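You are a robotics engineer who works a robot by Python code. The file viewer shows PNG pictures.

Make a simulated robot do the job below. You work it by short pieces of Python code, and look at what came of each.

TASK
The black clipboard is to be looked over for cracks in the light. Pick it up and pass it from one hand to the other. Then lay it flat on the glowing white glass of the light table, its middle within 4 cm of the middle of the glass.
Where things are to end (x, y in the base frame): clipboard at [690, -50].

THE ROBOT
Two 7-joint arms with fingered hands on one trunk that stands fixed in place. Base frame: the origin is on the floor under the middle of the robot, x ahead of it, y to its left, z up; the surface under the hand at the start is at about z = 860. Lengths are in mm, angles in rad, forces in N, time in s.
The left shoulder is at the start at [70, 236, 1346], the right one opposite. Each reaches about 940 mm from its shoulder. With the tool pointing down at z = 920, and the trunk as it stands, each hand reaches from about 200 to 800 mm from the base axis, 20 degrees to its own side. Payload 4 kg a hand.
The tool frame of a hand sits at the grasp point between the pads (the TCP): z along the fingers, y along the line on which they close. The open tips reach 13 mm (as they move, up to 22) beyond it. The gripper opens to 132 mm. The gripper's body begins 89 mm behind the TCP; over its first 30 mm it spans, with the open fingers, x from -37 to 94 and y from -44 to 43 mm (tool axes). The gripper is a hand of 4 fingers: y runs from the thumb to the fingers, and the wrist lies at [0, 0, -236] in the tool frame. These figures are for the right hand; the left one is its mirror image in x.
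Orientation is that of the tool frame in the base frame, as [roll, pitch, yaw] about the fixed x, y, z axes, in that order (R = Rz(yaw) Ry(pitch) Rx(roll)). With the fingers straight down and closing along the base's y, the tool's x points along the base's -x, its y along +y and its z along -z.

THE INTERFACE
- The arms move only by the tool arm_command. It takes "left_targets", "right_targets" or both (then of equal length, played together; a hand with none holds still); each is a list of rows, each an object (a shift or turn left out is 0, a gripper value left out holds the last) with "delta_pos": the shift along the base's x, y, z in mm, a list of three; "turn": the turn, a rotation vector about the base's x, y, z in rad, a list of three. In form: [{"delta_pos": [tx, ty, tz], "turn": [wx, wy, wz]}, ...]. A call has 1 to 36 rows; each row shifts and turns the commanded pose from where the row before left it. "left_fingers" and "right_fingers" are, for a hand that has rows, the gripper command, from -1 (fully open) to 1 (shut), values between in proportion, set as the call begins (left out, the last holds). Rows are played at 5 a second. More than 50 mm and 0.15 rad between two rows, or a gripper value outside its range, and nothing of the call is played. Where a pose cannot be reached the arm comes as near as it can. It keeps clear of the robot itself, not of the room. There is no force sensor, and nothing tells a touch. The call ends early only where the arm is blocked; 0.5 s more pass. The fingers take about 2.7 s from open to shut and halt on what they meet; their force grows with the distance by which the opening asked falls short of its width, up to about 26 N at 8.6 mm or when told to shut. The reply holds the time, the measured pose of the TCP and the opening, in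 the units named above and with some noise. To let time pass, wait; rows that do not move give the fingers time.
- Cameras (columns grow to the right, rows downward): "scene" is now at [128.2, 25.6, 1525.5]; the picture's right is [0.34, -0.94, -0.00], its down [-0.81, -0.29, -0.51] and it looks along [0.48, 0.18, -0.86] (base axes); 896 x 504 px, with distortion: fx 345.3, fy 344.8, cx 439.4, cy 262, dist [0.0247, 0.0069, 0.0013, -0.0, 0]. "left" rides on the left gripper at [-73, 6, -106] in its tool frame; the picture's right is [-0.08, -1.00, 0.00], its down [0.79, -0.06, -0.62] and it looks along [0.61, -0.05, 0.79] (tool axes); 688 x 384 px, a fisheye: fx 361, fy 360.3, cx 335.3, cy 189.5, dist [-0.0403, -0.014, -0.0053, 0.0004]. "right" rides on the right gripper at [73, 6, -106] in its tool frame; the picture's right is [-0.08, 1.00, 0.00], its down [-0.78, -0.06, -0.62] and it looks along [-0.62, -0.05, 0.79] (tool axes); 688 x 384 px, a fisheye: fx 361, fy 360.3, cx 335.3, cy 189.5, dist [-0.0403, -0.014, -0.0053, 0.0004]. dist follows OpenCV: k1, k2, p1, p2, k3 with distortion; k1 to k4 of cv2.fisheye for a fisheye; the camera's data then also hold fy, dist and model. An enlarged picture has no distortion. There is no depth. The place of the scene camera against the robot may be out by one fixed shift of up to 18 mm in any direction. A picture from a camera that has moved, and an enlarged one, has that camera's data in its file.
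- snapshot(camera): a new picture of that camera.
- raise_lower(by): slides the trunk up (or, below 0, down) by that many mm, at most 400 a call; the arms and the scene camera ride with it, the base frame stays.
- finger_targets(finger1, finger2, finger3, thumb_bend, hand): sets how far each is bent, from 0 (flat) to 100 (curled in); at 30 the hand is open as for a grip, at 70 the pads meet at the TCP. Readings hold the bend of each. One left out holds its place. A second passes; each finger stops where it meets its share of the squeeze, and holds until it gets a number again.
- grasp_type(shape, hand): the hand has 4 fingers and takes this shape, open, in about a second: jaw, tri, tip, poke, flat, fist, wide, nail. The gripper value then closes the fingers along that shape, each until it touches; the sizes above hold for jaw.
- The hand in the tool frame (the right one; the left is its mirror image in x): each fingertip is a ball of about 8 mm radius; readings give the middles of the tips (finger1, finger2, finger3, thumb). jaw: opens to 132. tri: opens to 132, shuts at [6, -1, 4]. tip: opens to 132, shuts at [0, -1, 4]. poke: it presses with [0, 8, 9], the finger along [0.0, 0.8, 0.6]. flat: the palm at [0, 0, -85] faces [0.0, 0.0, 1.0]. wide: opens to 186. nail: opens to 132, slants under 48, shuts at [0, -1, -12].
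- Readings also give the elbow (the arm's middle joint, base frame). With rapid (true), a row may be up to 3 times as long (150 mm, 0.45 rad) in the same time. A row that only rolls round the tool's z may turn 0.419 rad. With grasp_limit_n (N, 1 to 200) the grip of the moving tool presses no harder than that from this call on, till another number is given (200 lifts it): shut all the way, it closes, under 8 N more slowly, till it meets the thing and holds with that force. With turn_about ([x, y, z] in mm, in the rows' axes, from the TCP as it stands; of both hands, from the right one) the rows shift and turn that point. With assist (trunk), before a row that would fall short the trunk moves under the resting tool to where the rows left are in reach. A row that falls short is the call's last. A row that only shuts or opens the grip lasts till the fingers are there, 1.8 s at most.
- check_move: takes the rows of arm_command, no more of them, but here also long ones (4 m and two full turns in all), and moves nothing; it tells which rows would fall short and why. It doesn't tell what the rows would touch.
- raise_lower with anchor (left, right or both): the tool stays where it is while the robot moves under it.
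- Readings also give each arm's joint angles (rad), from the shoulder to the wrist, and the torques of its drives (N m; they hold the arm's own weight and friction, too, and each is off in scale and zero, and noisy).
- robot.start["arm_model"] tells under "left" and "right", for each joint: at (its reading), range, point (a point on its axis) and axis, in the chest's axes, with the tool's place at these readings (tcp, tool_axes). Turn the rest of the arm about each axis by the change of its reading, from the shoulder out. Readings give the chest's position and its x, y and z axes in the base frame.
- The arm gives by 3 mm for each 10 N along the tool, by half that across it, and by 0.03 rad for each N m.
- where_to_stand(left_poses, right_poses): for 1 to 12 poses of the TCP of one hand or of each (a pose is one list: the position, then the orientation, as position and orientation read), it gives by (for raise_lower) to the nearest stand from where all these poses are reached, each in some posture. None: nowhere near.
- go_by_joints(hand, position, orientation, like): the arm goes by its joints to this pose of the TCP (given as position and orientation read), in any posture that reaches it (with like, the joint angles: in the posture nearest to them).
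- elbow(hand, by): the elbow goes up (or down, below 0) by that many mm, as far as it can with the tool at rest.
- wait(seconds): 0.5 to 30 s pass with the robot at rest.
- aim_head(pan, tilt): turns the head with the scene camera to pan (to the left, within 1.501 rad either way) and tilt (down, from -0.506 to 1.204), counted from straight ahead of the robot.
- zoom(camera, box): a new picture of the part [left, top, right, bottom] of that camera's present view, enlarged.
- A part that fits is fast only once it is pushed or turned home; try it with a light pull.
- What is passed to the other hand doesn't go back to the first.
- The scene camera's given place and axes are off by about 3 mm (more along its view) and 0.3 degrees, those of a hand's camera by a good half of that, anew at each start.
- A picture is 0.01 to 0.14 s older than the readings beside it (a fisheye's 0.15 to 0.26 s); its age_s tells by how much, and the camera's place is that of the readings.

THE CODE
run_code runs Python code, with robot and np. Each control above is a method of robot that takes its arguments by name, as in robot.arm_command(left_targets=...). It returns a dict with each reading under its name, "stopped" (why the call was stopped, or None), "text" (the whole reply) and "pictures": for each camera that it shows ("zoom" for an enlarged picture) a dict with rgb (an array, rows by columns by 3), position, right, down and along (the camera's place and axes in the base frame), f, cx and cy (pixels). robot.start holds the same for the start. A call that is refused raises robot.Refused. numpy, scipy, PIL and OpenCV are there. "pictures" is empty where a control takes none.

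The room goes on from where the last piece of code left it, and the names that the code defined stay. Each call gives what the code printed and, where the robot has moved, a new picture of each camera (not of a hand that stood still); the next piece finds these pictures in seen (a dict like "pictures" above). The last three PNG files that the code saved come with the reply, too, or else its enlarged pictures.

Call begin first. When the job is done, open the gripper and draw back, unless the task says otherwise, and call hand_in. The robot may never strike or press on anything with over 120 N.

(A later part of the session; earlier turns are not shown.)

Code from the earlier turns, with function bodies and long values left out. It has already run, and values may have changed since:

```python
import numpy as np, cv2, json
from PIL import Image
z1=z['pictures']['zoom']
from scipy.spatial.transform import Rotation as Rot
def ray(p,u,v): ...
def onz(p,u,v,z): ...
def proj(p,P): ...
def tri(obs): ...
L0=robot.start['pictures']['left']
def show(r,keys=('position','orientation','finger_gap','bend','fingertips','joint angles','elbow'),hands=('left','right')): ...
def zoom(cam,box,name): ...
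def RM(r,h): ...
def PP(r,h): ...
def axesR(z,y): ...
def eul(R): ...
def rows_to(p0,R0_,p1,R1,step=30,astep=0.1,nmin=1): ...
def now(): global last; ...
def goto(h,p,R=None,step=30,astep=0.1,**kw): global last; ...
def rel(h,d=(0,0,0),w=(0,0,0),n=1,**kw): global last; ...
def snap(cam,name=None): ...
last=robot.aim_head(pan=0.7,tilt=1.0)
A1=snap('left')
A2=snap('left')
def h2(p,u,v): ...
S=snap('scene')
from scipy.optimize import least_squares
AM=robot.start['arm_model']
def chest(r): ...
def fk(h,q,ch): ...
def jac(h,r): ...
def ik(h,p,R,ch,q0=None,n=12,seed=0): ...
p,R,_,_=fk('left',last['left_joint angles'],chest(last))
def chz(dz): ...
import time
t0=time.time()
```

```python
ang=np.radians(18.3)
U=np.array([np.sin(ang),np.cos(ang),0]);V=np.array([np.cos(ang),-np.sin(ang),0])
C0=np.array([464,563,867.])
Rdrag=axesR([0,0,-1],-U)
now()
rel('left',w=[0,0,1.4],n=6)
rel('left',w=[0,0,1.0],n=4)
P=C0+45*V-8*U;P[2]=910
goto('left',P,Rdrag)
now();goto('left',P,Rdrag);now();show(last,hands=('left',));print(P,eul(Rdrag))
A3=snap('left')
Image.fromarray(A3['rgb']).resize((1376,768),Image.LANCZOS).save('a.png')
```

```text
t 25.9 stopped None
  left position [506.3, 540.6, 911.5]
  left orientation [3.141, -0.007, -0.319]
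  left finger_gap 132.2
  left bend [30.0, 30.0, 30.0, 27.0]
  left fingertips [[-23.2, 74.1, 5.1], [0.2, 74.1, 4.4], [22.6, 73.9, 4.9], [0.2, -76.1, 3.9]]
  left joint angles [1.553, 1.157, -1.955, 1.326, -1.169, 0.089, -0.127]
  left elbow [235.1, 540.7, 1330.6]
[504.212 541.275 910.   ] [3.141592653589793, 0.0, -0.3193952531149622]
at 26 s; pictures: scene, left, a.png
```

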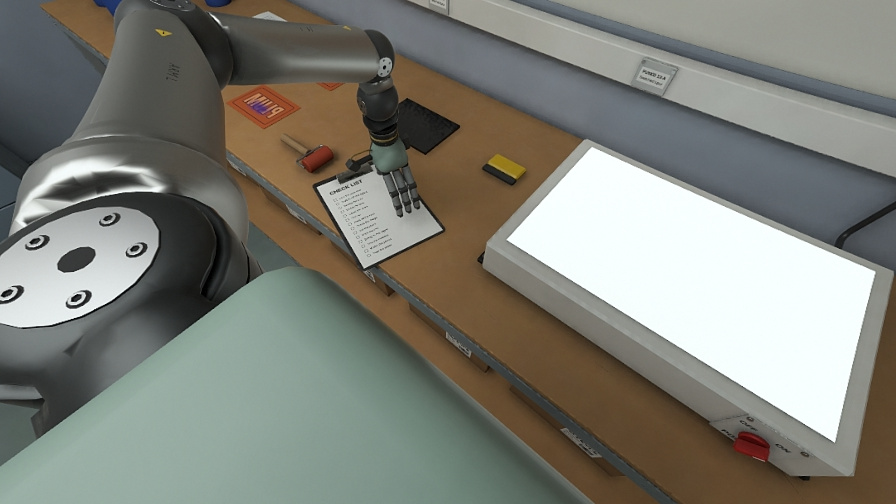

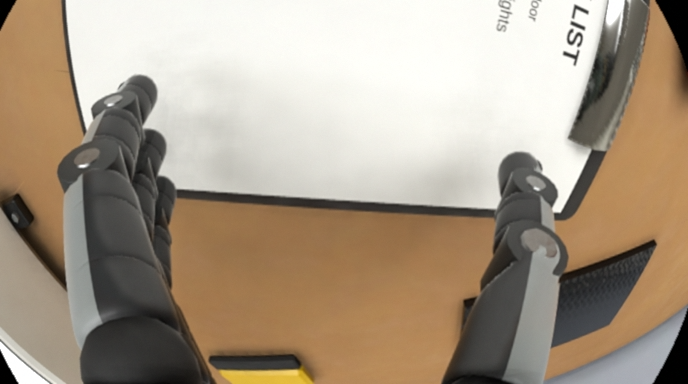

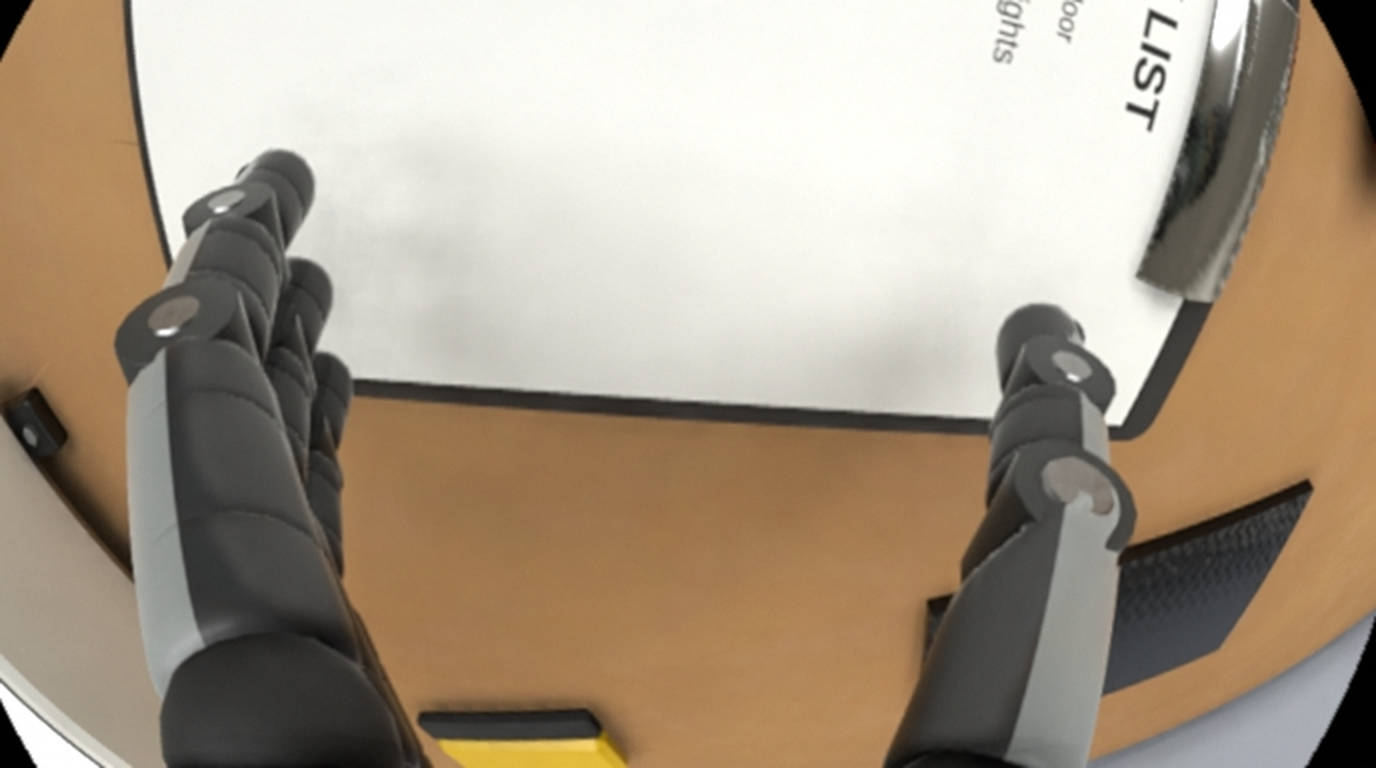

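```python
print('paper TR',tri([h2(A2,288,7),h2(A3,1119,425)]))
def wrench(h,r,r0):
    dt=np.array(r[h+'_joint torques'])-np.array(r0[h+'_joint torques'])
    J=jac(h,r)
    return -np.linalg.lstsq(J[:3].T,dt,rcond=None)[0]
rel('left',[0,0,-15],n=2);rel('left',[0,0,-5],n=1)
ref=last
print(PP(ref,'left'),ref['left_joint torques'])
for i in range(12):
    rel('left',[0,0,-1.5])
    F=wrench('left',last,ref)
    print(PP(last,'left'),F.round(1),last['left_joint torques'],last['left_bend'],last['left_finger_gap'])
    if F[2]>6: break
```

```text
paper TR (array([606.681, 671.051, 861.737]), [0.6, 0.6])
[504.6 540.1 891.2] [19.87, -0.3, 5.88, 0.32, 0.3, -0.05, -0.07]
[502.9 539.6 887.9] [-0.9 -0.9  1.3] [19.55, -0.3, 5.93, -0.39, 0.32, -0.02, -0.06] [30.0, 30.0, 30.0, 27.0] 132.2
[504.7 539.8 885.8] [-0.8 -1.1  0.9] [19.45, -0.02, 6.32, -0.52, 0.25, -0.09, -0.06] [30.0, 30.0, 30.0, 27.0] 132.2
[504.9 539.5 885.3] [ 0.6 -0.6  0.2] [19.3, 0.46, 5.88, 0.26, 0.3, -0.1, -0.04] [30.0, 30.0, 30.0, 27.0] 132.2
[504.6 540.3 883.3] [ 0.1 -0.6 -0.1] [19.77, 0.05, 5.92, 0.05, 0.27, -0.08, -0.07] [30.0, 30.0, 30.0, 27.0] 132.2
[504.5 539.1 882.6] [-0.3 -0.8  0.6] [19.62, 0.0, 5.85, -0.21, 0.28, -0.02, -0.09] [30.0, 30.0, 30.0, 27.0] 132.2
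[505.  539.5 881. ] [-0.2 -1.   0.3] [19.7, 0.1, 5.92, -0.29, 0.26, -0.01, -0.12] [30.0, 30.0, 30.0, 27.0] 132.2
[505.1 540.2 878.4] [-0.4 -1.   0.8] [19.38, 0.13, 6.23, -0.36, 0.29, 0.0, -0.1] [30.0, 30.0, 30.0, 27.0] 132.2
[504.2 537.7 878.3] [ 1.6 -1.  -2. ] [19.84, 1.21, 5.76, 0.27, 0.25, -0.08, -0.05] [30.0, 30.0, 30.0, 27.0] 132.2
[504.9 539.8 876.7] [ 0.6 -0.6 -0.5] [19.58, 0.36, 5.99, 0.0, 0.13, 0.03, -0.1] [30.0, 30.0, 30.0, 27.0] 132.2
[505.8 540.8 877.2] [-0.  -0.6  4.8] [17.34, -0.05, 5.26, 0.0, 0.13, 0.09, -0.12] [30.0, 30.0, 30.0, 30.0] 132.1
[504.8 539.5 874.9] [-1.5 -2.2  6.9] [17.0, 0.22, 5.15, -0.84, 0.43, -0.16, -0.16] [30.0, 30.0, 30.0, 31.0] 130.5
at 32 s; pictures: scene, left
```

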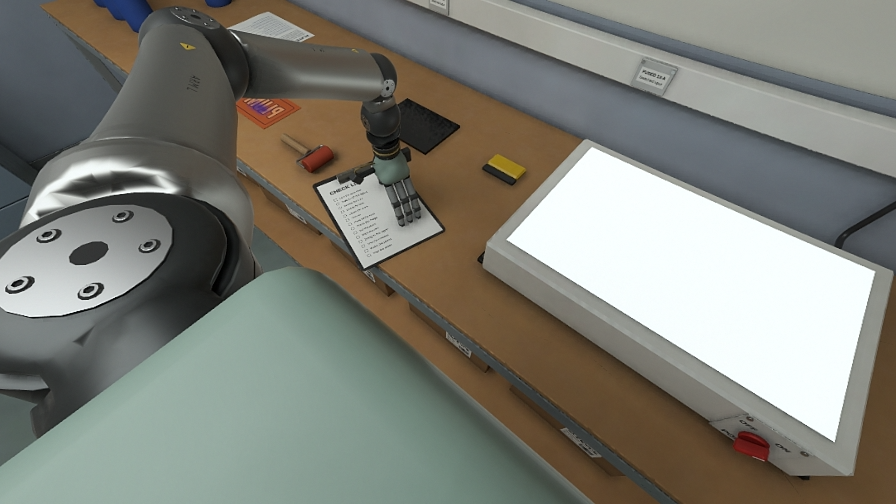

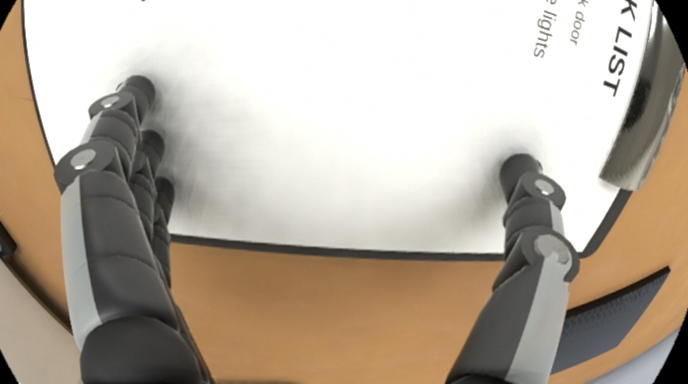

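```python
rel('left',[-20,2,0],[0,0,0.12],n=6)
print(PP(last,'left'),wrench('left',last,ref).round(1),last['left_bend'],last['left_orientation'])
zz=zoom('scene',[290,130,470,300],'a.png')
```

```text
[487.3 539.8 875.6] [3.  0.1 8.6] [30.0, 30.0, 30.0, 30.0] [3.139, -0.011, -0.194]
at 34 s; pictures: scene, left, a.png
```

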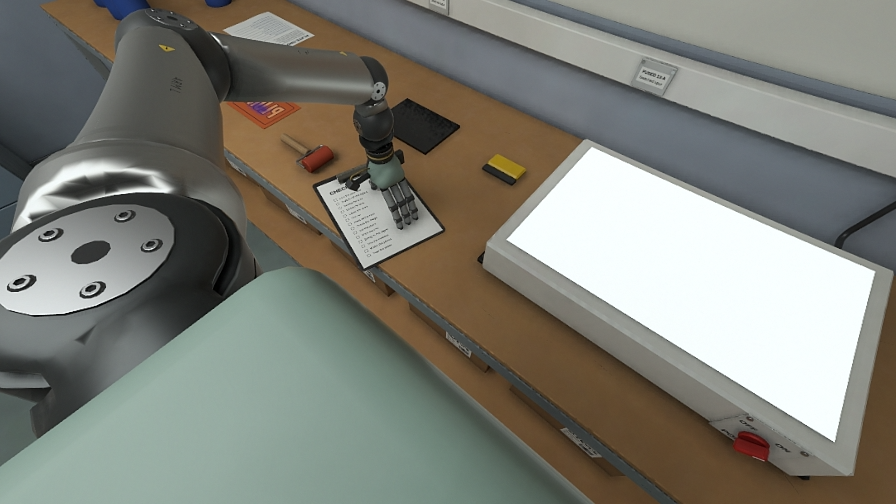

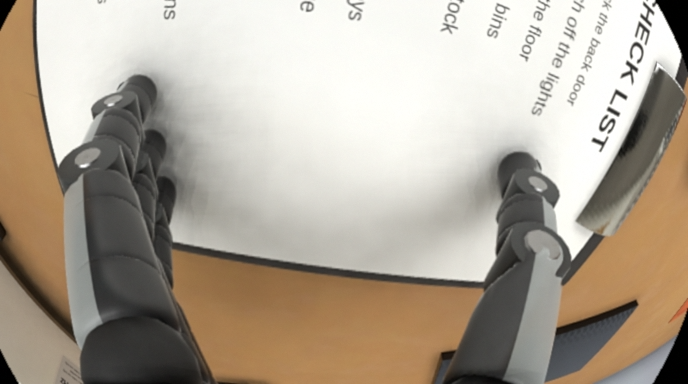

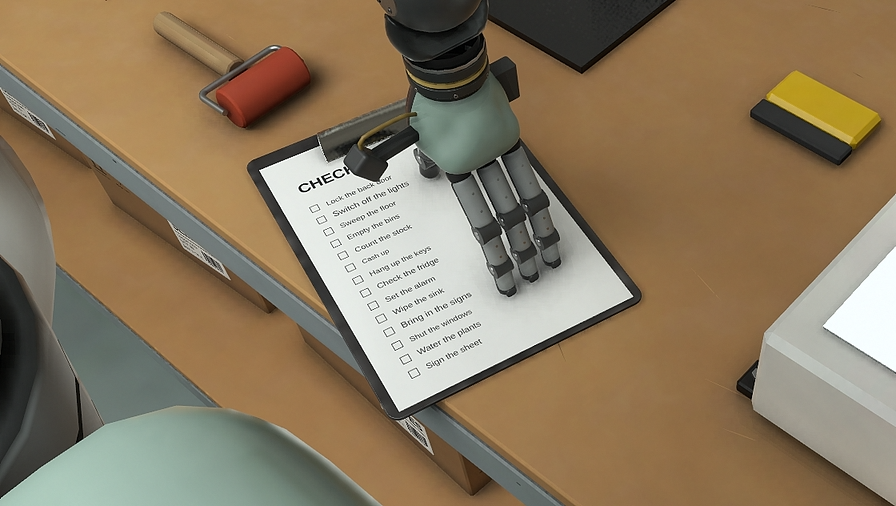

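```python
rel('left',[0,0,30],n=2)
last=robot.grasp_type(shape='wide',hand='left')
P=C0+45*V-15*U;P[2]=890
goto('left',P,Rdrag);now();show(last,hands=('left',))
```

```text
t 37.2 stopped None
  left position [502.8, 535.0, 889.5]
  left orientation [3.14, -0.001, -0.312]
  left finger_gap 185.9
  left bend [2.0, 2.0, 2.0, 0.0]
  left fingertips [[-22.8, 102.8, -12.5], [-0.1, 102.0, -12.3], [22.7, 102.0, -11.8], [-0.2, -102.0, -15.9]]
  left joint angles [1.485, 1.143, -1.922, 1.318, -1.143, 0.072, -0.119]
  left elbow [239.8, 540.3, 1320.1]
at 37 s; pictures: scene, left
```

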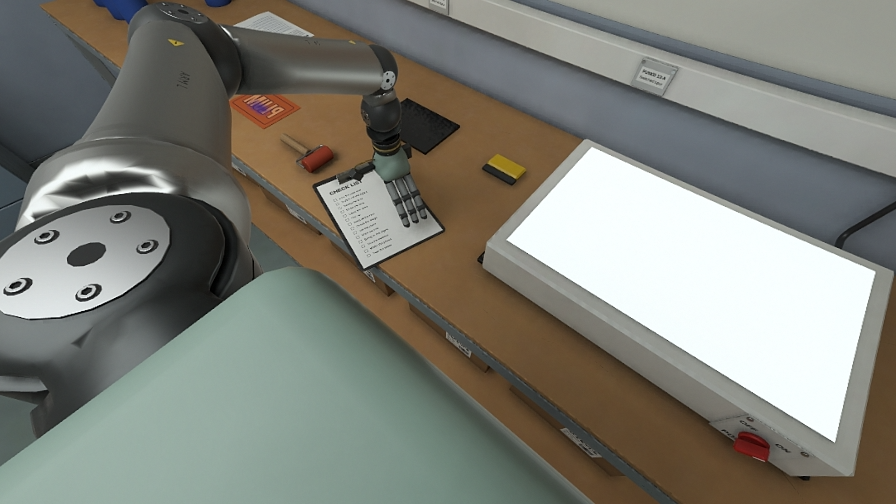

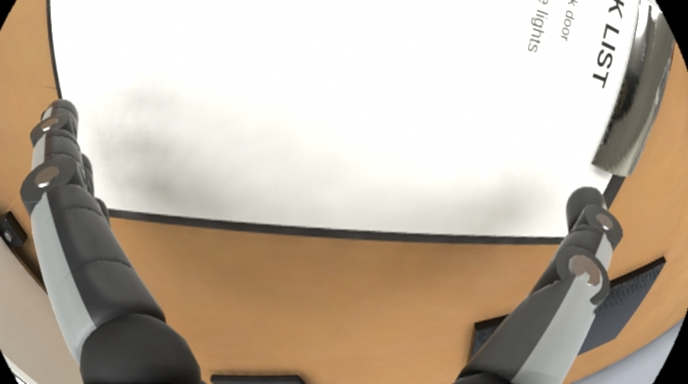

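```python
rel('left',[0,0,-18],-0.018*V,n=2);rel('left',[0,0,-6])
ref=last
print(PP(ref,'left'),ref['left_joint torques'])
for i in range(10):
    rel('left',[0,0,-1.5])
    F=wrench('left',last,ref)
    print(PP(last,'left'),F.round(1),last['left_bend'],last['left_finger_gap'])
    if F[2]>5.5: break
B0=snap('left','a.png')
rel('left',[-20,2,0],[0,0,0.12],n=6)
print(PP(last,'left'),wrench('left',last,ref).round(1),last['left_bend'],last['left_orientation'])
zz=zoom('scene',[290,130,470,300],'b.png')
```

```text
[501.6 533.5 865.8] [20.16, 1.37, 6.0, 0.54, 0.26, -0.05, -0.07]
[500.7 534.5 865.5] [-0.9 -0.4  1.9] [2.0, 2.0, 2.0, 0.0] 185.9
[499.7 534.8 864.1] [-0.6 -0.4  2. ] [2.0, 2.0, 2.0, 0.0] 185.9
[500.4 532.8 861.9] [-1.3 -0.8  3. ] [2.0, 2.0, 2.0, 0.0] 185.9
[500.6 532.9 861. ] [-1.  -0.7  1.4] [2.0, 2.0, 2.0, 0.0] 185.9
[500.8 535.  860.5] [-0.7 -0.8  1.4] [2.0, 2.0, 2.0, 0.0] 185.9
[501.6 534.5 857.4] [-0.  -0.4  0.7] [2.0, 2.0, 2.0, 0.0] 185.7
[500.9 535.1 857.3] [-1.5 -0.5  5.8] [2.0, 1.0, 1.0, 0.0] 186.1
[482.3 537.1 858.3] [ 1.5 -0.4  5.1] [2.0, 1.0, 1.0, 0.0] [3.126, -0.002, -0.203]
at 44 s; pictures: scene, left, a.png, b.png
```

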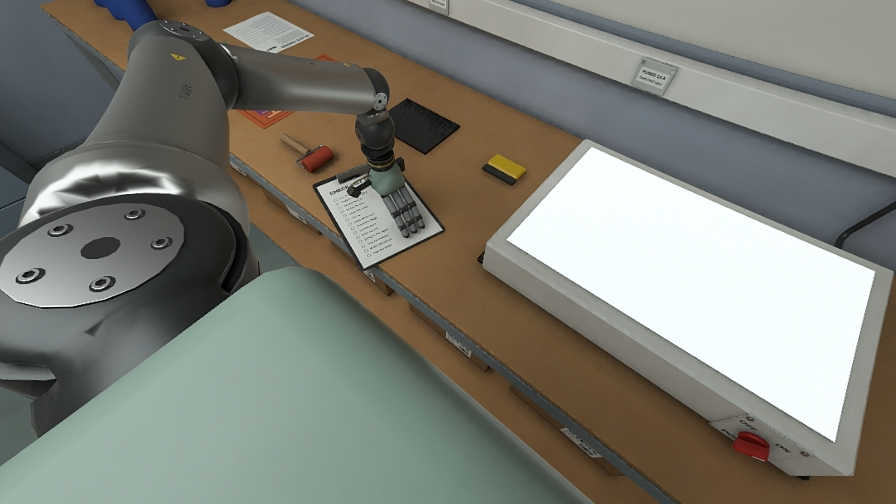

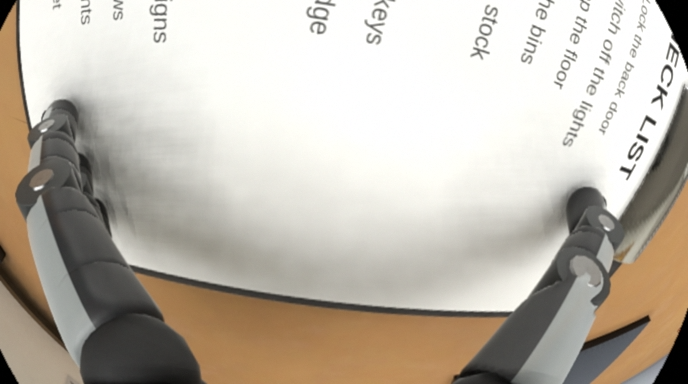

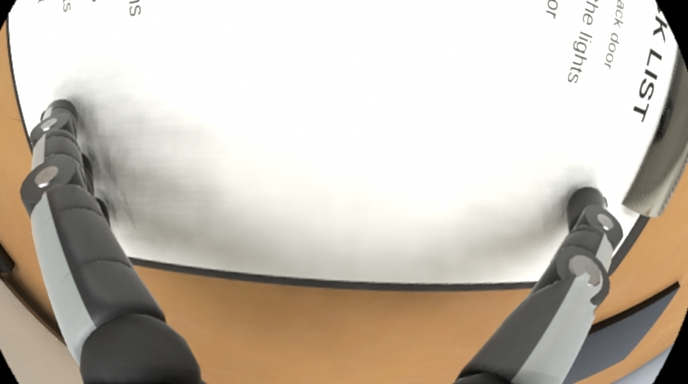

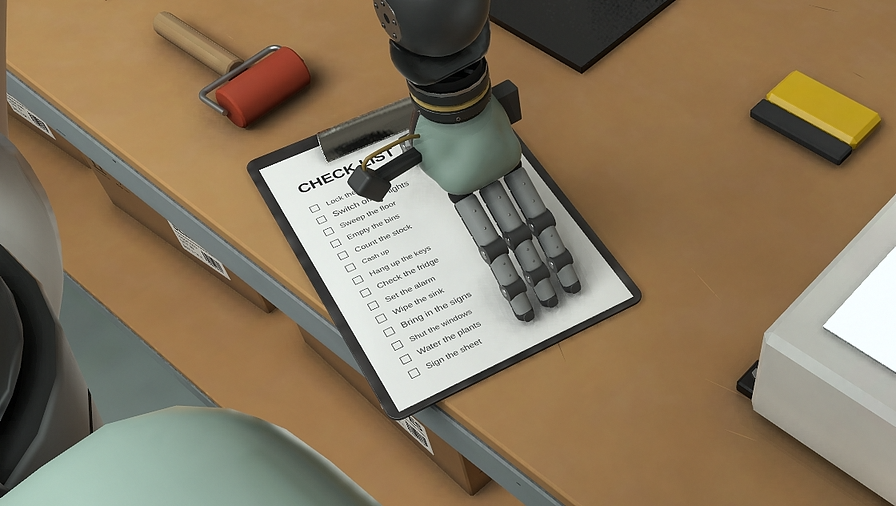

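```python
rel('left',[0,0,45],n=2)
last=robot.grasp_type(shape='jaw',hand='left')
SH=np.array([3,10,0.])
for n,uv,z in (('roller near',(172,190),865),('roller far',(237,122),875),('mat corner',(555,32),860),('squeegee L',(748,33),860),('squeegee R',(856,60),860),('box foot',(815,320),860)):
    print(n,(onz(z1,*uv,z)+SH).round())
for n,uv in dict(TL=(206,235),TR=(429,77),BR=(680,254),BL=(456,454)).items(): print(n,(onz(z1,*uv,863.5)).round(1))
print([onz(*h2(p,u,v),863.5)[:2].round(1).tolist() for p,u,v in ((A1,337,288),(A2,288,7),(A3,1119,425),(A1,935,158),(A2,1044,297),(A1,767,427),(A2,793,600))])
print('far edge',[((onz(*h2(A3,u,v),863.5)-C0)@V).round(1) for u,v in ((370,395),(670,414),(970,433))])
Rpush=Rot.from_rotvec([0,0,np.radians(8.7)]).as_matrix()@Rdrag
mid_t=np.array([-11.6,-1,0])
P=C0+132*V-Rpush@mid_t;P[2]=900
goto('left',P,Rpush);now();show(last,hands=('left',));print(P)
```

```text
roller near [439. 786. 865.]
roller far [509. 773. 875.]
mat corner [696. 599. 860.]
squeegee L [752. 442. 860.]
squeegee R [753. 342. 860.]
box foot [501. 270. 860.]
TL [409.7 723.4 863.5]
TR [608.  658.  863.5]
BR [515.6 377.5 863.5]
BL [316.  443.2 863.5]
[[407.0, 736.6], [606.8, 670.8], [604.4, 669.0], [516.7, 387.2], [512.6, 385.6], [314.2, 452.7], [311.9, 453.0]]
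far edge [np.float64(106.4), np.float64(105.5), np.float64(106.4)]
t 47.7 stopped None
  left position [602.8, 518.3, 900.1]
  left orientation [-3.141, 0.003, -0.159]
  left finger_gap 132.0
  left bend [30.0, 29.0, 29.0, 25.0]
  left fingertips [[-23.4, 73.8, 5.2], [-0.3, 74.7, 4.9], [23.0, 75.1, 4.9], [0.4, -76.2, 3.6]]
  left joint angles [1.449, 0.784, -1.902, 0.777, -1.208, 0.227, -0.108]
  left elbow [334.3, 457.7, 1306.9]
[600.595 518.632 900.   ]
at 48 s; pictures: scene, left
```

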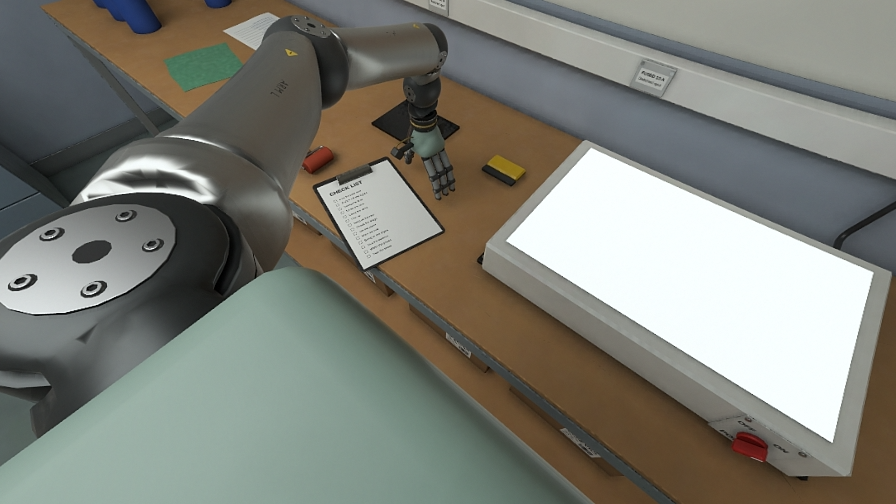

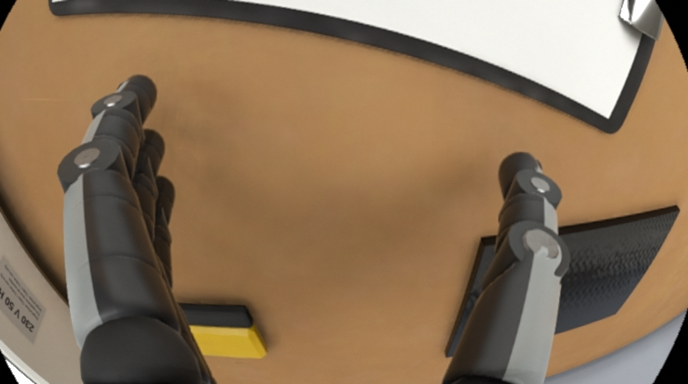

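```python
p=seen['left']
print('far edge',[((onz(p,u,v,863.5)-C0)@V).round(1) for u,v in ((100,13),(340,39),(560,108))])
print('paper corners',onz(p,611,118,863.5),onz(p,62,2,863.5))
rel('left',[0,0,-18],-0.008*V,n=2);rel('left',[0,0,-4])
ref=last
print(PP(ref,'left'))
for i in range(10):
    rel('left',[0,0,-1.0])
    F=wrench('left',last,ref)
    print(PP(last,'left'),F.round(1),last['left_bend'],last['left_finger_gap'])
    if F[2]>3.5: break
```

```text
far edge [np.float64(109.5), np.float64(108.9), np.float64(106.3)]
paper corners [603.516 674.789 863.5  ] [515.351 392.374 863.5  ]
[602.6 519.  878.1]
[603.3 518.4 877.7] [ 0.9 -0.2 -1.9] [30.0, 29.0, 29.0, 25.0] 132.0
[601.8 518.3 876.2] [-0.3 -0.2  0.4] [30.0, 29.0, 29.0, 25.0] 132.0
[600.8 518.1 876. ] [-0.2 -0.2  1.3] [30.0, 29.0, 29.0, 25.0] 132.0
[600.9 517.8 874.1] [ 0.2 -0.1  0. ] [30.0, 29.0, 29.0, 25.0] 132.0
[600.6 518.2 873.8] [ 0.7 -0.   0.2] [30.0, 29.0, 29.0, 25.0] 132.0
[600.7 518.1 872.8] [ 1.4  0.2 -0.8] [30.0, 29.0, 29.0, 25.0] 132.0
[600.7 518.  872.9] [ 0.9 -0.1 -0.3] [30.0, 29.0, 29.0, 25.0] 132.0
[601.7 519.4 871.8] [-0.5 -0.4  1.4] [30.0, 29.0, 29.0, 25.0] 132.0
[601.6 519.5 871.5] [-0.5 -0.7  5.9] [30.0, 29.0, 29.0, 29.0] 131.6
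at 54 s; pictures: scene, left
```

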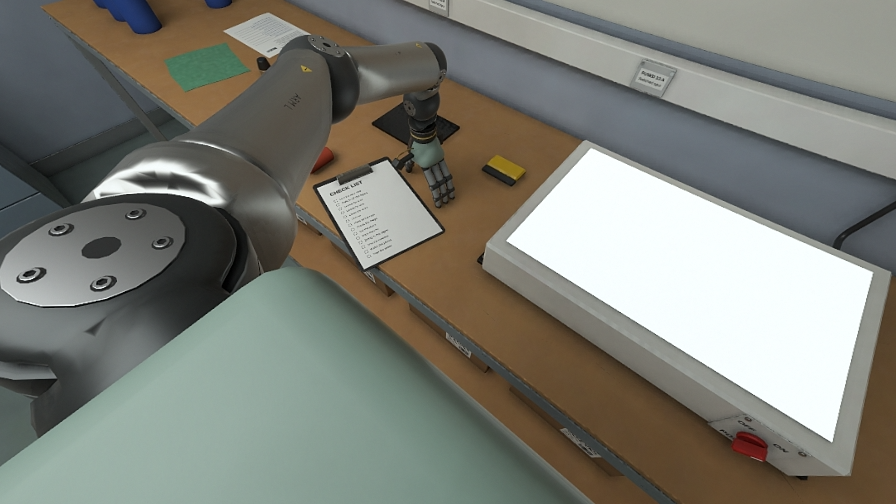

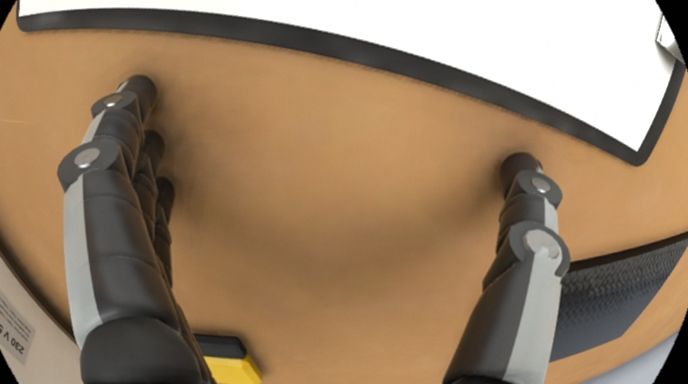

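```python
rel('left',[0,0,1.2])
rel('left',-18*V,n=4)
print(PP(last,'left'),wrench('left',last,ref).round(1))
rel('left',[-23,10,0],[0,0,0.11],n=6)
print(PP(last,'left'),wrench('left',last,ref).round(1),last['left_orientation'])
zz=zoom('scene',[290,130,470,300],'b.png')
```

```text
[586.2 523.6 873.2] [3.9 1.  3. ]
[564.8 532.2 872.4] [2.5 0.1 9.1] [3.137, -0.002, -0.054]
at 58 s; pictures: scene, left, b.png
```

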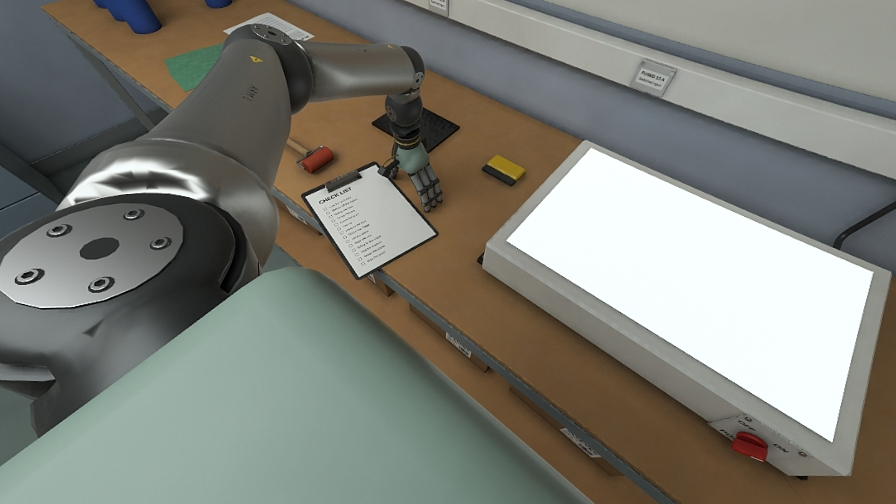

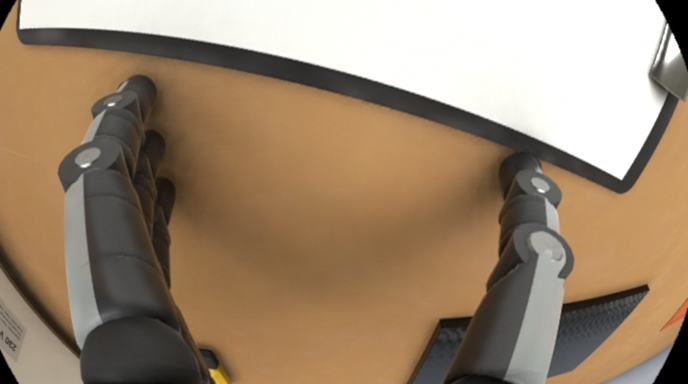

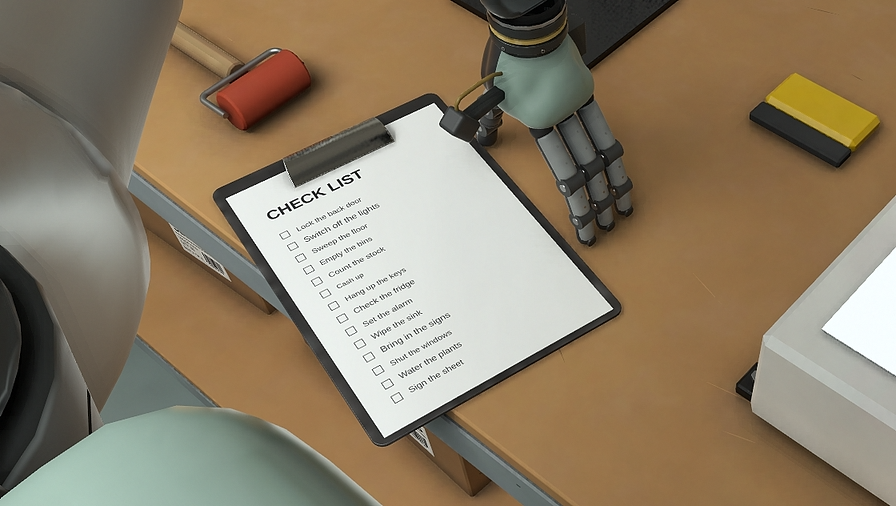

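```python
SH=np.array([-1.5,10.5,0])
def paper(p,pts,z=863.5,sh=None):
    sh=SH if sh is None else sh
    Q=np.array([onz(p,u,v,z)+sh for u,v in pts])  # TL,TR,BR,BL
    c=Q.mean(0);u=(Q[0]+Q[1]-Q[2]-Q[3])/2;v=(Q[1]+Q[2]-Q[0]-Q[3])/2
    print('corners',Q[:,:2].round(1).tolist(),'centre',c.round(1),'len',np.linalg.norm(u).round(1),np.linalg.norm(v).round(1),'deg',np.degrees(np.arctan2(u[0],u[1])).round(1),np.degrees(np.arctan2(-v[1],v[0])).round(1))
    return c
paper(zz,[(226,198),(433,103),(611,309),(385,437)])
print('edge',[(onz(zz,u,v,859)+SH).round(1)[0] for u,v in ((135,172),(270,281),(440,413),(550,503))])
p=seen['left'];print(onz(p,621,180,863.5),onz(p,22,28,863.5))
```

```text
corners [[371.1, 734.7], [572.2, 682.1], [495.1, 396.7], [294.7, 448.8]] centre [433.3 565.6 863.5] len 295.8 207.5 deg 15.0 14.6
edge [np.float64(340.1), np.float64(337.3), np.float64(337.6), np.float64(335.0)]
[569.055 684.147 863.5  ] [491.738 391.181 863.5  ]
at 58 s; pictures: none, as the robot has not moved
```

```python
rel('left',[5,-1,4],n=1)
Rp2=Rot.from_rotvec([0,0,0.152]).as_matrix()@axesR([0,0,-1],[0,-1,0])
Rp2=Rot.from_rotvec([-0.006,0,0]).as_matrix()@Rp2
goto('left',[598,573,877],Rp2,step=10,astep=0.05)
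print(PP(last,'left'),last['left_orientation'])
ref=last
rel('left',[0,0,872.7-PP(last,'left')[2]])
print(PP(last,'left'),wrench('left',last,ref).round(1))
rel('left',[-52,20,0],n=12)
print(PP(last,'left'),wrench('left',last,ref).round(1),last['left_orientation'])
zz=zoom('scene',[270,130,470,310],'b.png')
```

```text
[599.5 574.1 877.5] [3.14, 0.007, 0.152]
[598.1 573.5 872.2] [-1.   0.2  1.7]
[546.2 593.8 873.7] [0.4 2.2 7.6] [3.14, 0.005, 0.15]
at 65 s; pictures: scene, left, b.png
```

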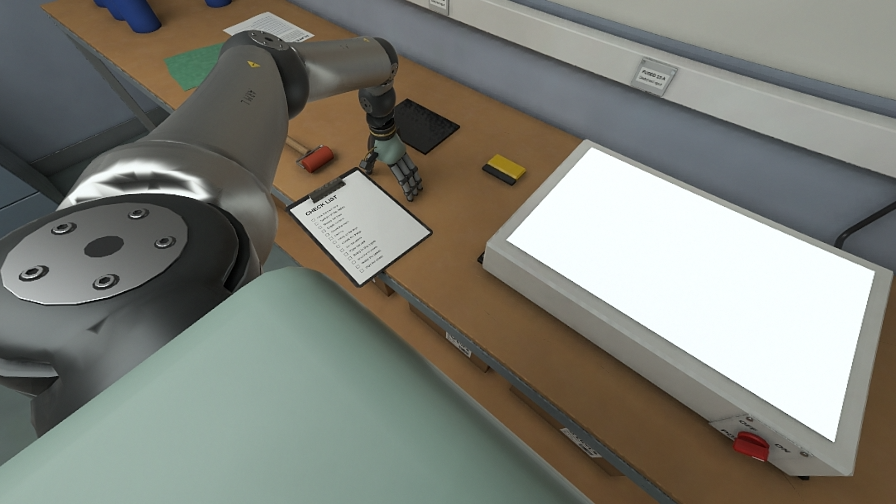

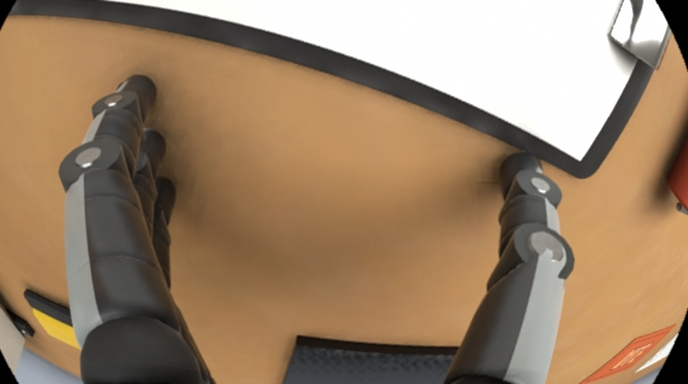

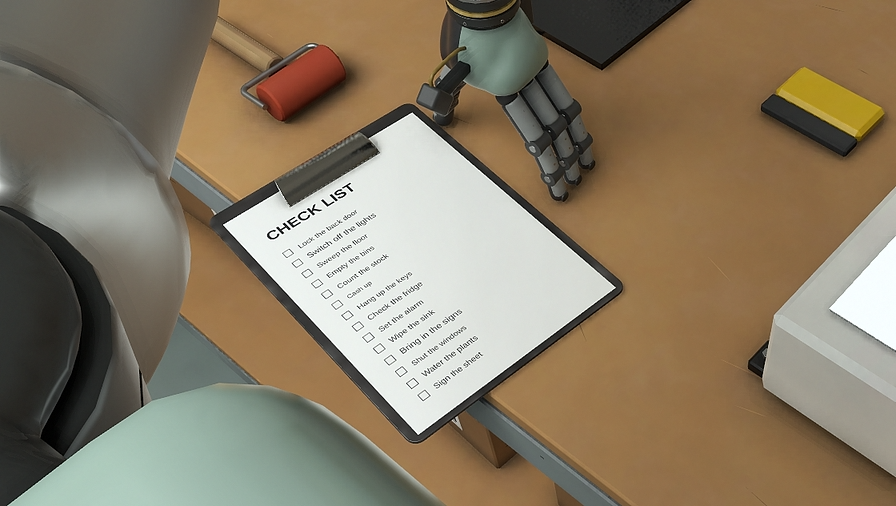

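```python
paper(zz,[(222,224),(412,113),(614,287),(417,434)])
p=seen['left'];print(onz(p,580,161,863.5))
rel('left',[-26,4,0],n=7)
print(PP(last,'left'),wrench('left',last,ref).round(1),last['left_orientation'])
zz=zoom('scene',[270,130,470,310],'b.png')
```

```text
corners [[316.3, 726.6], [523.8, 701.2], [489.1, 409.4], [281.4, 432.9]] centre [402.6 567.5 863.5] len 294.8 209.1 deg 6.8 6.7
[519.223 702.167 863.5  ]
[519.4 597.6 871.6] [2.2 3.4 9.9] [3.14, 0.005, 0.15]
at 67 s; pictures: scene, left, b.png
```

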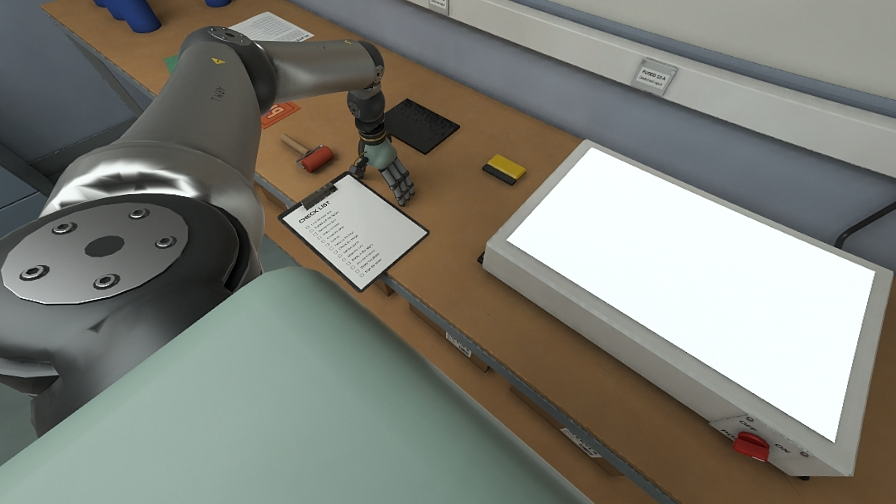

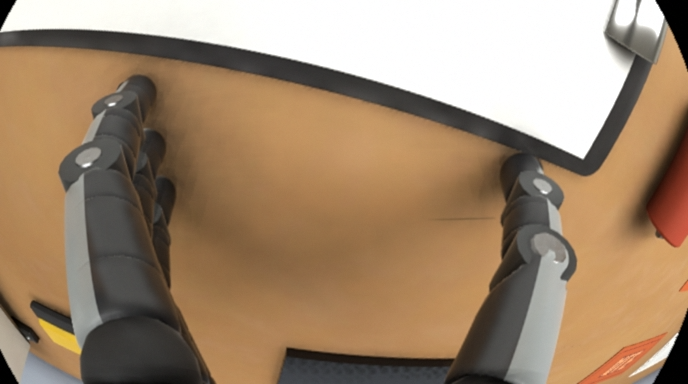

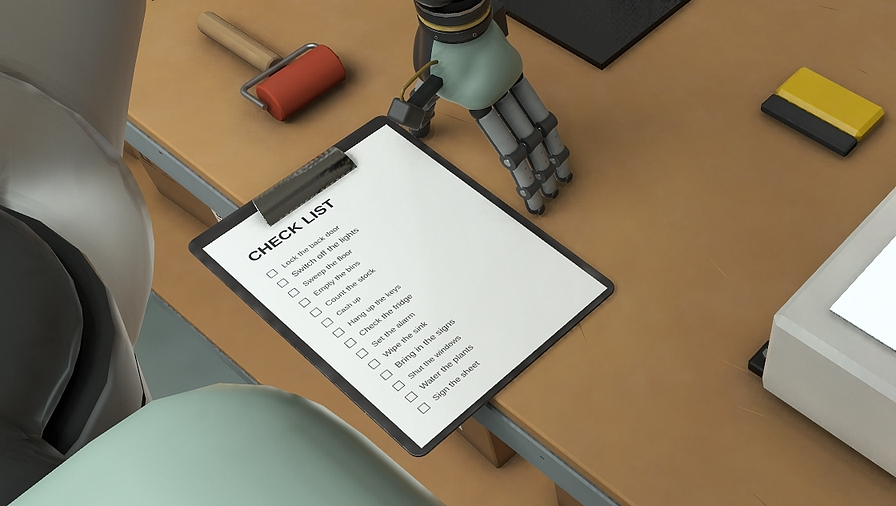

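```python
paper(zz,[(202,248),(386,123),(607,288),(421,448)])
rel('left',[-8,0,0.7],n=3)
rel('left',[5,0,5],n=1)
rel('left',[0,0,100],n=4)
zz=zoom('scene',[260,140,460,320],'b.png')
```

```text
corners [[287.7, 717.3], [498.0, 710.2], [484.3, 413.4], [274.9, 421.6]] centre [386.2 565.6 863.5] len 296.5 210.0 deg 2.6 2.1
at 70 s; pictures: scene, left, b.png
```

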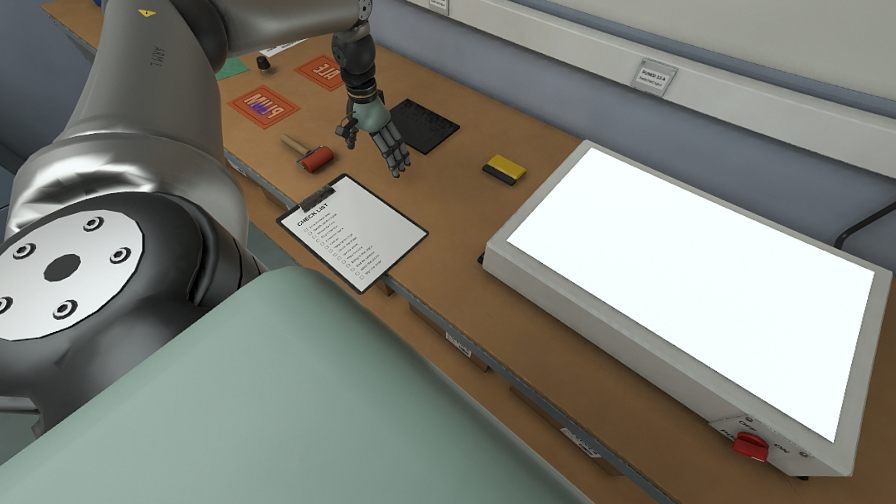

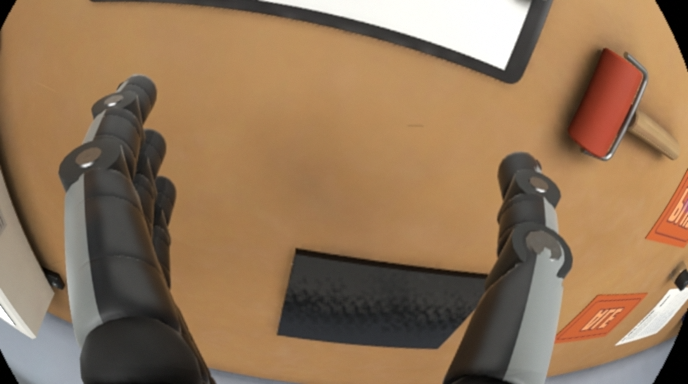

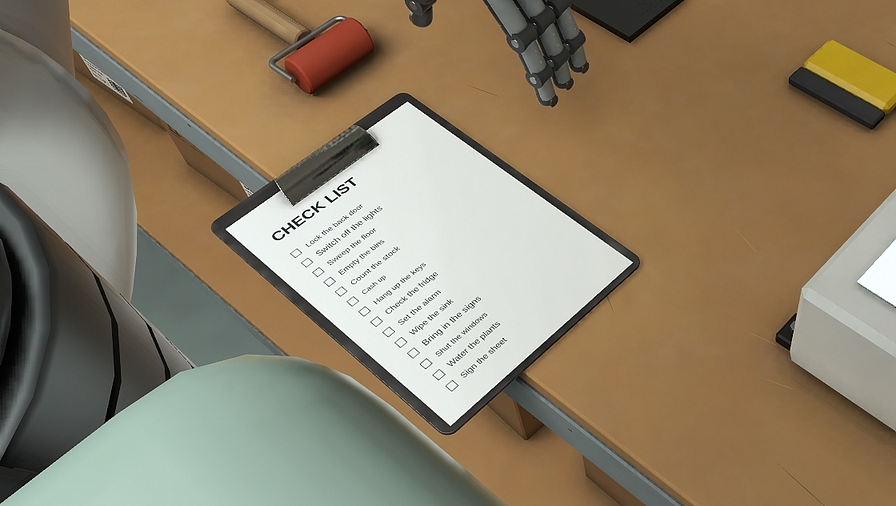

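```python
paper(zz,[(225,230),(407,101),(632,263),(451,426)])
rel('left',[-60,0,200],n=6)
last=robot.raise_lower(by=-100)
show(last,keys=('position','orientation','joint angles','elbow'));print(last['chest position'])
RG=axesR([1,0,0],[0,0,1])
Ppre=np.array([230,585,1020.])
for P in (Ppre,[215,585,862],[318,585,862]):
    for o in ik('left',np.array(P),RG,chest(last),n=5): print(P,'   ',round(o[0],2),o[1].round(2),o[2].round())
rows=rows_to(PP(last,'left'),RM(last,'left'),Ppre,RG,30,0.1)
print(len(rows),robot.check_move(left_targets=rows+[{'delta_pos':[-15,0,-158]},{'delta_pos':[100,0,0]}])['text'])
```

```text
corners [[278.8, 713.8], [489.8, 711.7], [482.0, 414.6], [273.2, 418.0]] centre [381.  564.5 863.5] len 296.5 209.9 deg 1.3 0.7
t 73.5 stopped None
  left position [475.2, 596.9, 1016.0]
  left orientation [3.14, 0.005, 0.15]
  left joint angles [2.428, 1.164, -2.555, 1.361, -1.468, 0.335, 0.208]
  left elbow [189.6, 547.0, 1346.0]
  right position [515.4, -326.6, 1111.0]
  right orientation [-3.14, -0.002, 3.142]
  right joint angles [-0.527, 2.489, 0.546, 1.813, -1.15, 0.679, 0.888]
  right elbow [236.8, -434.9, 1480.1]
[3.7, 0.7, 1245.7]
[ 230.  585. 1020.]     0.37 [-0.79  0.09  1.45  1.99 -1.02  0.62  0.65] [-171.  300. 1000.]
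[ 230.  585. 1020.]     0.04 [ 1.29  2.39 -2.53  1.99  1.02  0.62  1.34] [-171.  486. 1288.]
[215, 585, 862]     0.34 [-0.81  0.16  1.11  1.56 -0.96  0.8   0.22] [-166.  320. 1002.]
[318, 585, 862]     0.51 [-0.64  0.2   1.03  1.61 -0.86  0.6   0.29] [-118.  333.  967.]
21 left hand would fall short: row 1, 2, 3, 4, 5, 6, 7, 8, 9, 10, 11, 12, 13, 14, 15, 16, 17, 18, 19, 20, 21, 22, 23 (row 1: joint 3, 5 at its end (1 is at the shoulder); short by 7.0 mm and 0.052 rad; another posture of the arm reaches the last pose; with assist the robot looks for a place from which the rows are in reach)
left fingertips at the last pose, as now bent (base frame): [[320.0, 562.0, 936.0], [320.0, 585.0, 935.0], [320.0, 608.0, 935.0], [320.0, 584.0, 786.0]]
at 73 s; pictures: scene, right, left
```

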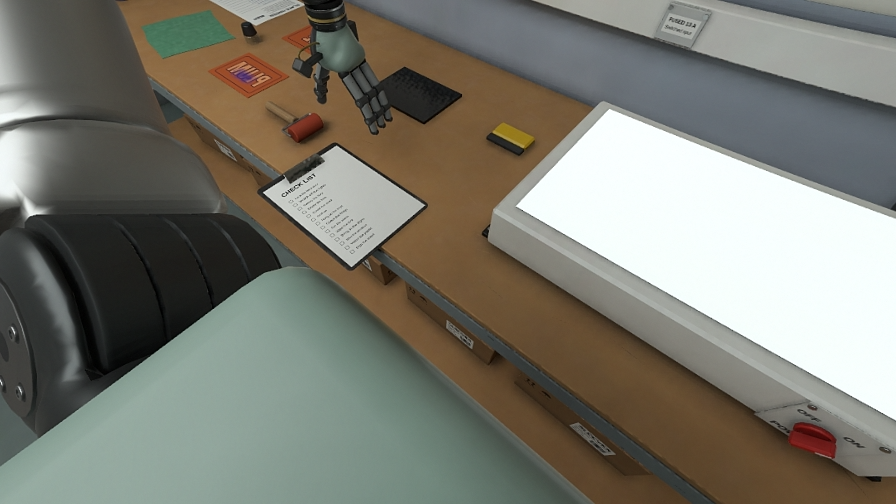

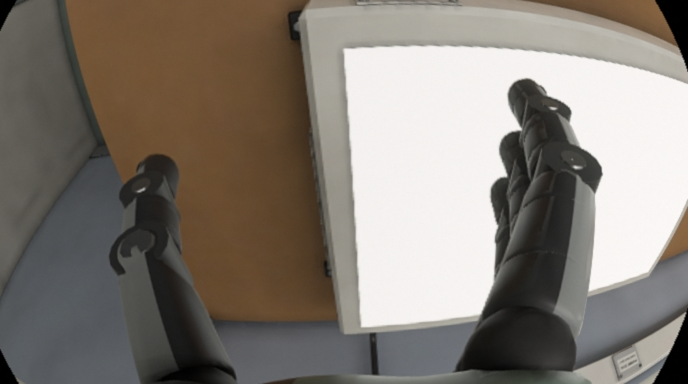

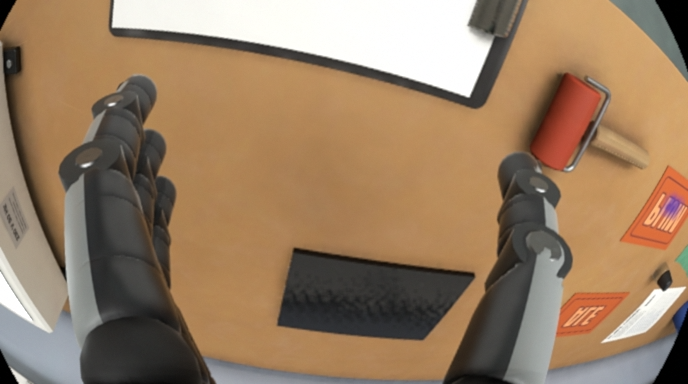

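```python
def simj(h,q1,r=None,n=10):
    r=r or last;q0=np.array(r[h+'_joint angles'])
    for s in np.linspace(0,1,n+1):
        p,R,pts,_=fk(h,q0+s*(np.array(q1)-q0),chest(r))
        print(round(s,1),'tcp',p.round(),'z',R[:,2].round(2),'elbow',pts[3].round(),'wrist',pts[5].round())
Ppre=np.array([280,585,1080.])
sol=ik('left',Ppre,RG,chest(last),q0=np.array([-0.79,0.09,1.45,1.99,-1.02,0.62,0.65]))
print(sol);q1=sol[0][1]
simj('left',q1)
```

```text
[(0.38631461946774337, array([-0.704,  0.184,  1.504,  2.127, -1.004,  0.467,  0.853]), array([-146.52 ,  330.734,  988.099]))]
0.0 tcp [ 472.  597. 1018.] z [ 0. -0. -1.] elbow [ 189.  549. 1344.] wrist [ 471.  598. 1254.]
0.1 tcp [ 545.  468. 1013.] z [ 0.06 -0.11 -0.99] elbow [ 241.  528. 1330.] wrist [ 531.  494. 1247.]
0.2 tcp [ 577.  316. 1003.] z [ 0.06 -0.31 -0.95] elbow [ 286.  505. 1291.] wrist [ 563.  389. 1227.]
0.3 tcp [ 570.  172. 1011.] z [ 0.01 -0.55 -0.83] elbow [ 316.  483. 1232.] wrist [ 567.  303. 1207.]
0.4 tcp [ 549.   68. 1050.] z [-0.03 -0.79 -0.61] elbow [ 322.  461. 1160.] wrist [ 556.  255. 1194.]
0.5 tcp [ 538.   32. 1107.] z [-0.   -0.95 -0.31] elbow [ 300.  441. 1083.] wrist [ 539.  257. 1179.]
0.6 tcp [ 547.   72. 1150.] z [ 0.15 -0.99  0.  ] elbow [ 249.  422. 1012.] wrist [ 512.  306. 1149.]
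0.7 tcp [ 555.  178. 1152.] z [ 0.41 -0.89  0.22] elbow [169. 404. 957.] wrist [ 458.  388. 1099.]
0.8 tcp [ 522.  323. 1115.] z [ 0.7  -0.65  0.28] elbow [ 69. 384. 930.] wrist [ 357.  478. 1048.]
0.9 tcp [ 426.  471. 1074.] z [ 0.92 -0.34  0.19] elbow [-42. 360. 939.] wrist [ 208.  551. 1030.]
1.0 tcp [ 280.  585. 1080.] z [ 1. -0.  0.] elbow [-147.  331.  988.] wrist [  44.  585. 1080.]
at 73 s; pictures: none, as the robot has not moved
```

```python
from scipy.spatial.transform import Slerp
def plan(h,poses,qa,qb,ch,N=16,wlim=0.6):
    # joint path that keeps the TCP near a line; orientation is free
    rg=np.array(AM[h]['range']);mid=rg.mean(1);half=(rg[:,1]-rg[:,0])/2
    s=np.linspace(0,1,N+1)[1:-1]
    Q0=np.array([qa+t*(qb-qa) for t in s])
    pa,pb=poses
    def f(x):
        Q=np.vstack([qa,x.reshape(-1,7),qb]);res=[np.diff(Q,axis=0).ravel()*3]
        for t,q in zip(s,Q[1:-1]):
            p,R,pts,_=fk(h,q,ch)
            res.append((p-(pa+t*(pb-pa)+[0,0,120*np.sin(np.pi*t)]))/60);res.append(wlim*((q-mid)/half)**5)
        return np.concatenate(res)
    o=least_squares(f,Q0.ravel(),bounds=(np.tile(rg[:,0],N-1),np.tile(rg[:,1],N-1)),max_nfev=25)
    return np.vstack([qa,o.x.reshape(-1,7),qb])
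qa=np.array(last['left_joint angles']);qa=np.clip(qa,np.array(AM['left']['range'])[:,0]+.01,np.array(AM['left']['range'])[:,1]-.01)
Q=plan('left',(PP(last,'left'),Ppre),qa,q1,chest(last),N=6)
for q in Q:
    p,R,pts,_=fk('left',q,chest(last));print(q.round(2),'tcp',p.round(),'z',R[:,2].round(2),'elbow',pts[3].round(),'wrist',pts[5].round())
```

```text
[ 2.43  1.16 -2.56  1.36 -1.46  0.34  0.21] tcp [ 475.  596. 1018.] z [ 0.01 -0.01 -1.  ] elbow [ 189.  549. 1344.] wrist [ 472.  598. 1254.]
[ 1.86  1.6  -1.62  1.29 -1.46  0.58  0.32] tcp [ 472.  587. 1061.] z [ 0.45 -0.49 -0.74] elbow [  89.  585. 1250.] wrist [ 366.  704. 1237.]
[ 1.13  1.73 -0.86  1.3  -1.47  0.78  0.42] tcp [ 436.  602. 1132.] z [ 0.53 -0.54 -0.65] elbow [  48.  583. 1278.] wrist [ 310.  731. 1285.]
[ 0.39  1.67 -0.11  1.22 -1.47  0.88  0.53] tcp [ 475.  569. 1160.] z [ 0.51 -0.64 -0.57] elbow [  86.  583. 1285.] wrist [ 353.  720. 1295.]
[-0.2   0.98  0.9   1.31 -1.4   1.02  0.64] tcp [ 453.  552. 1166.] z [ 0.66 -0.71  0.25] elbow [  54.  539. 1072.] wrist [ 297.  720. 1106.]
[-0.49  0.52  1.34  1.71 -1.2   0.82  0.75] tcp [ 348.  587. 1123.] z [ 0.88 -0.38  0.27] elbow [-58. 437. 990.] wrist [ 139.  678. 1059.]
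[-0.7   0.18  1.5   2.13 -1.    0.47  0.85] tcp [ 280.  585. 1080.] z [ 1. -0.  0.] elbow [-147.  331.  988.] wrist [  44.  585. 1080.]
at 73 s; pictures: none, as the robot has not moved
```

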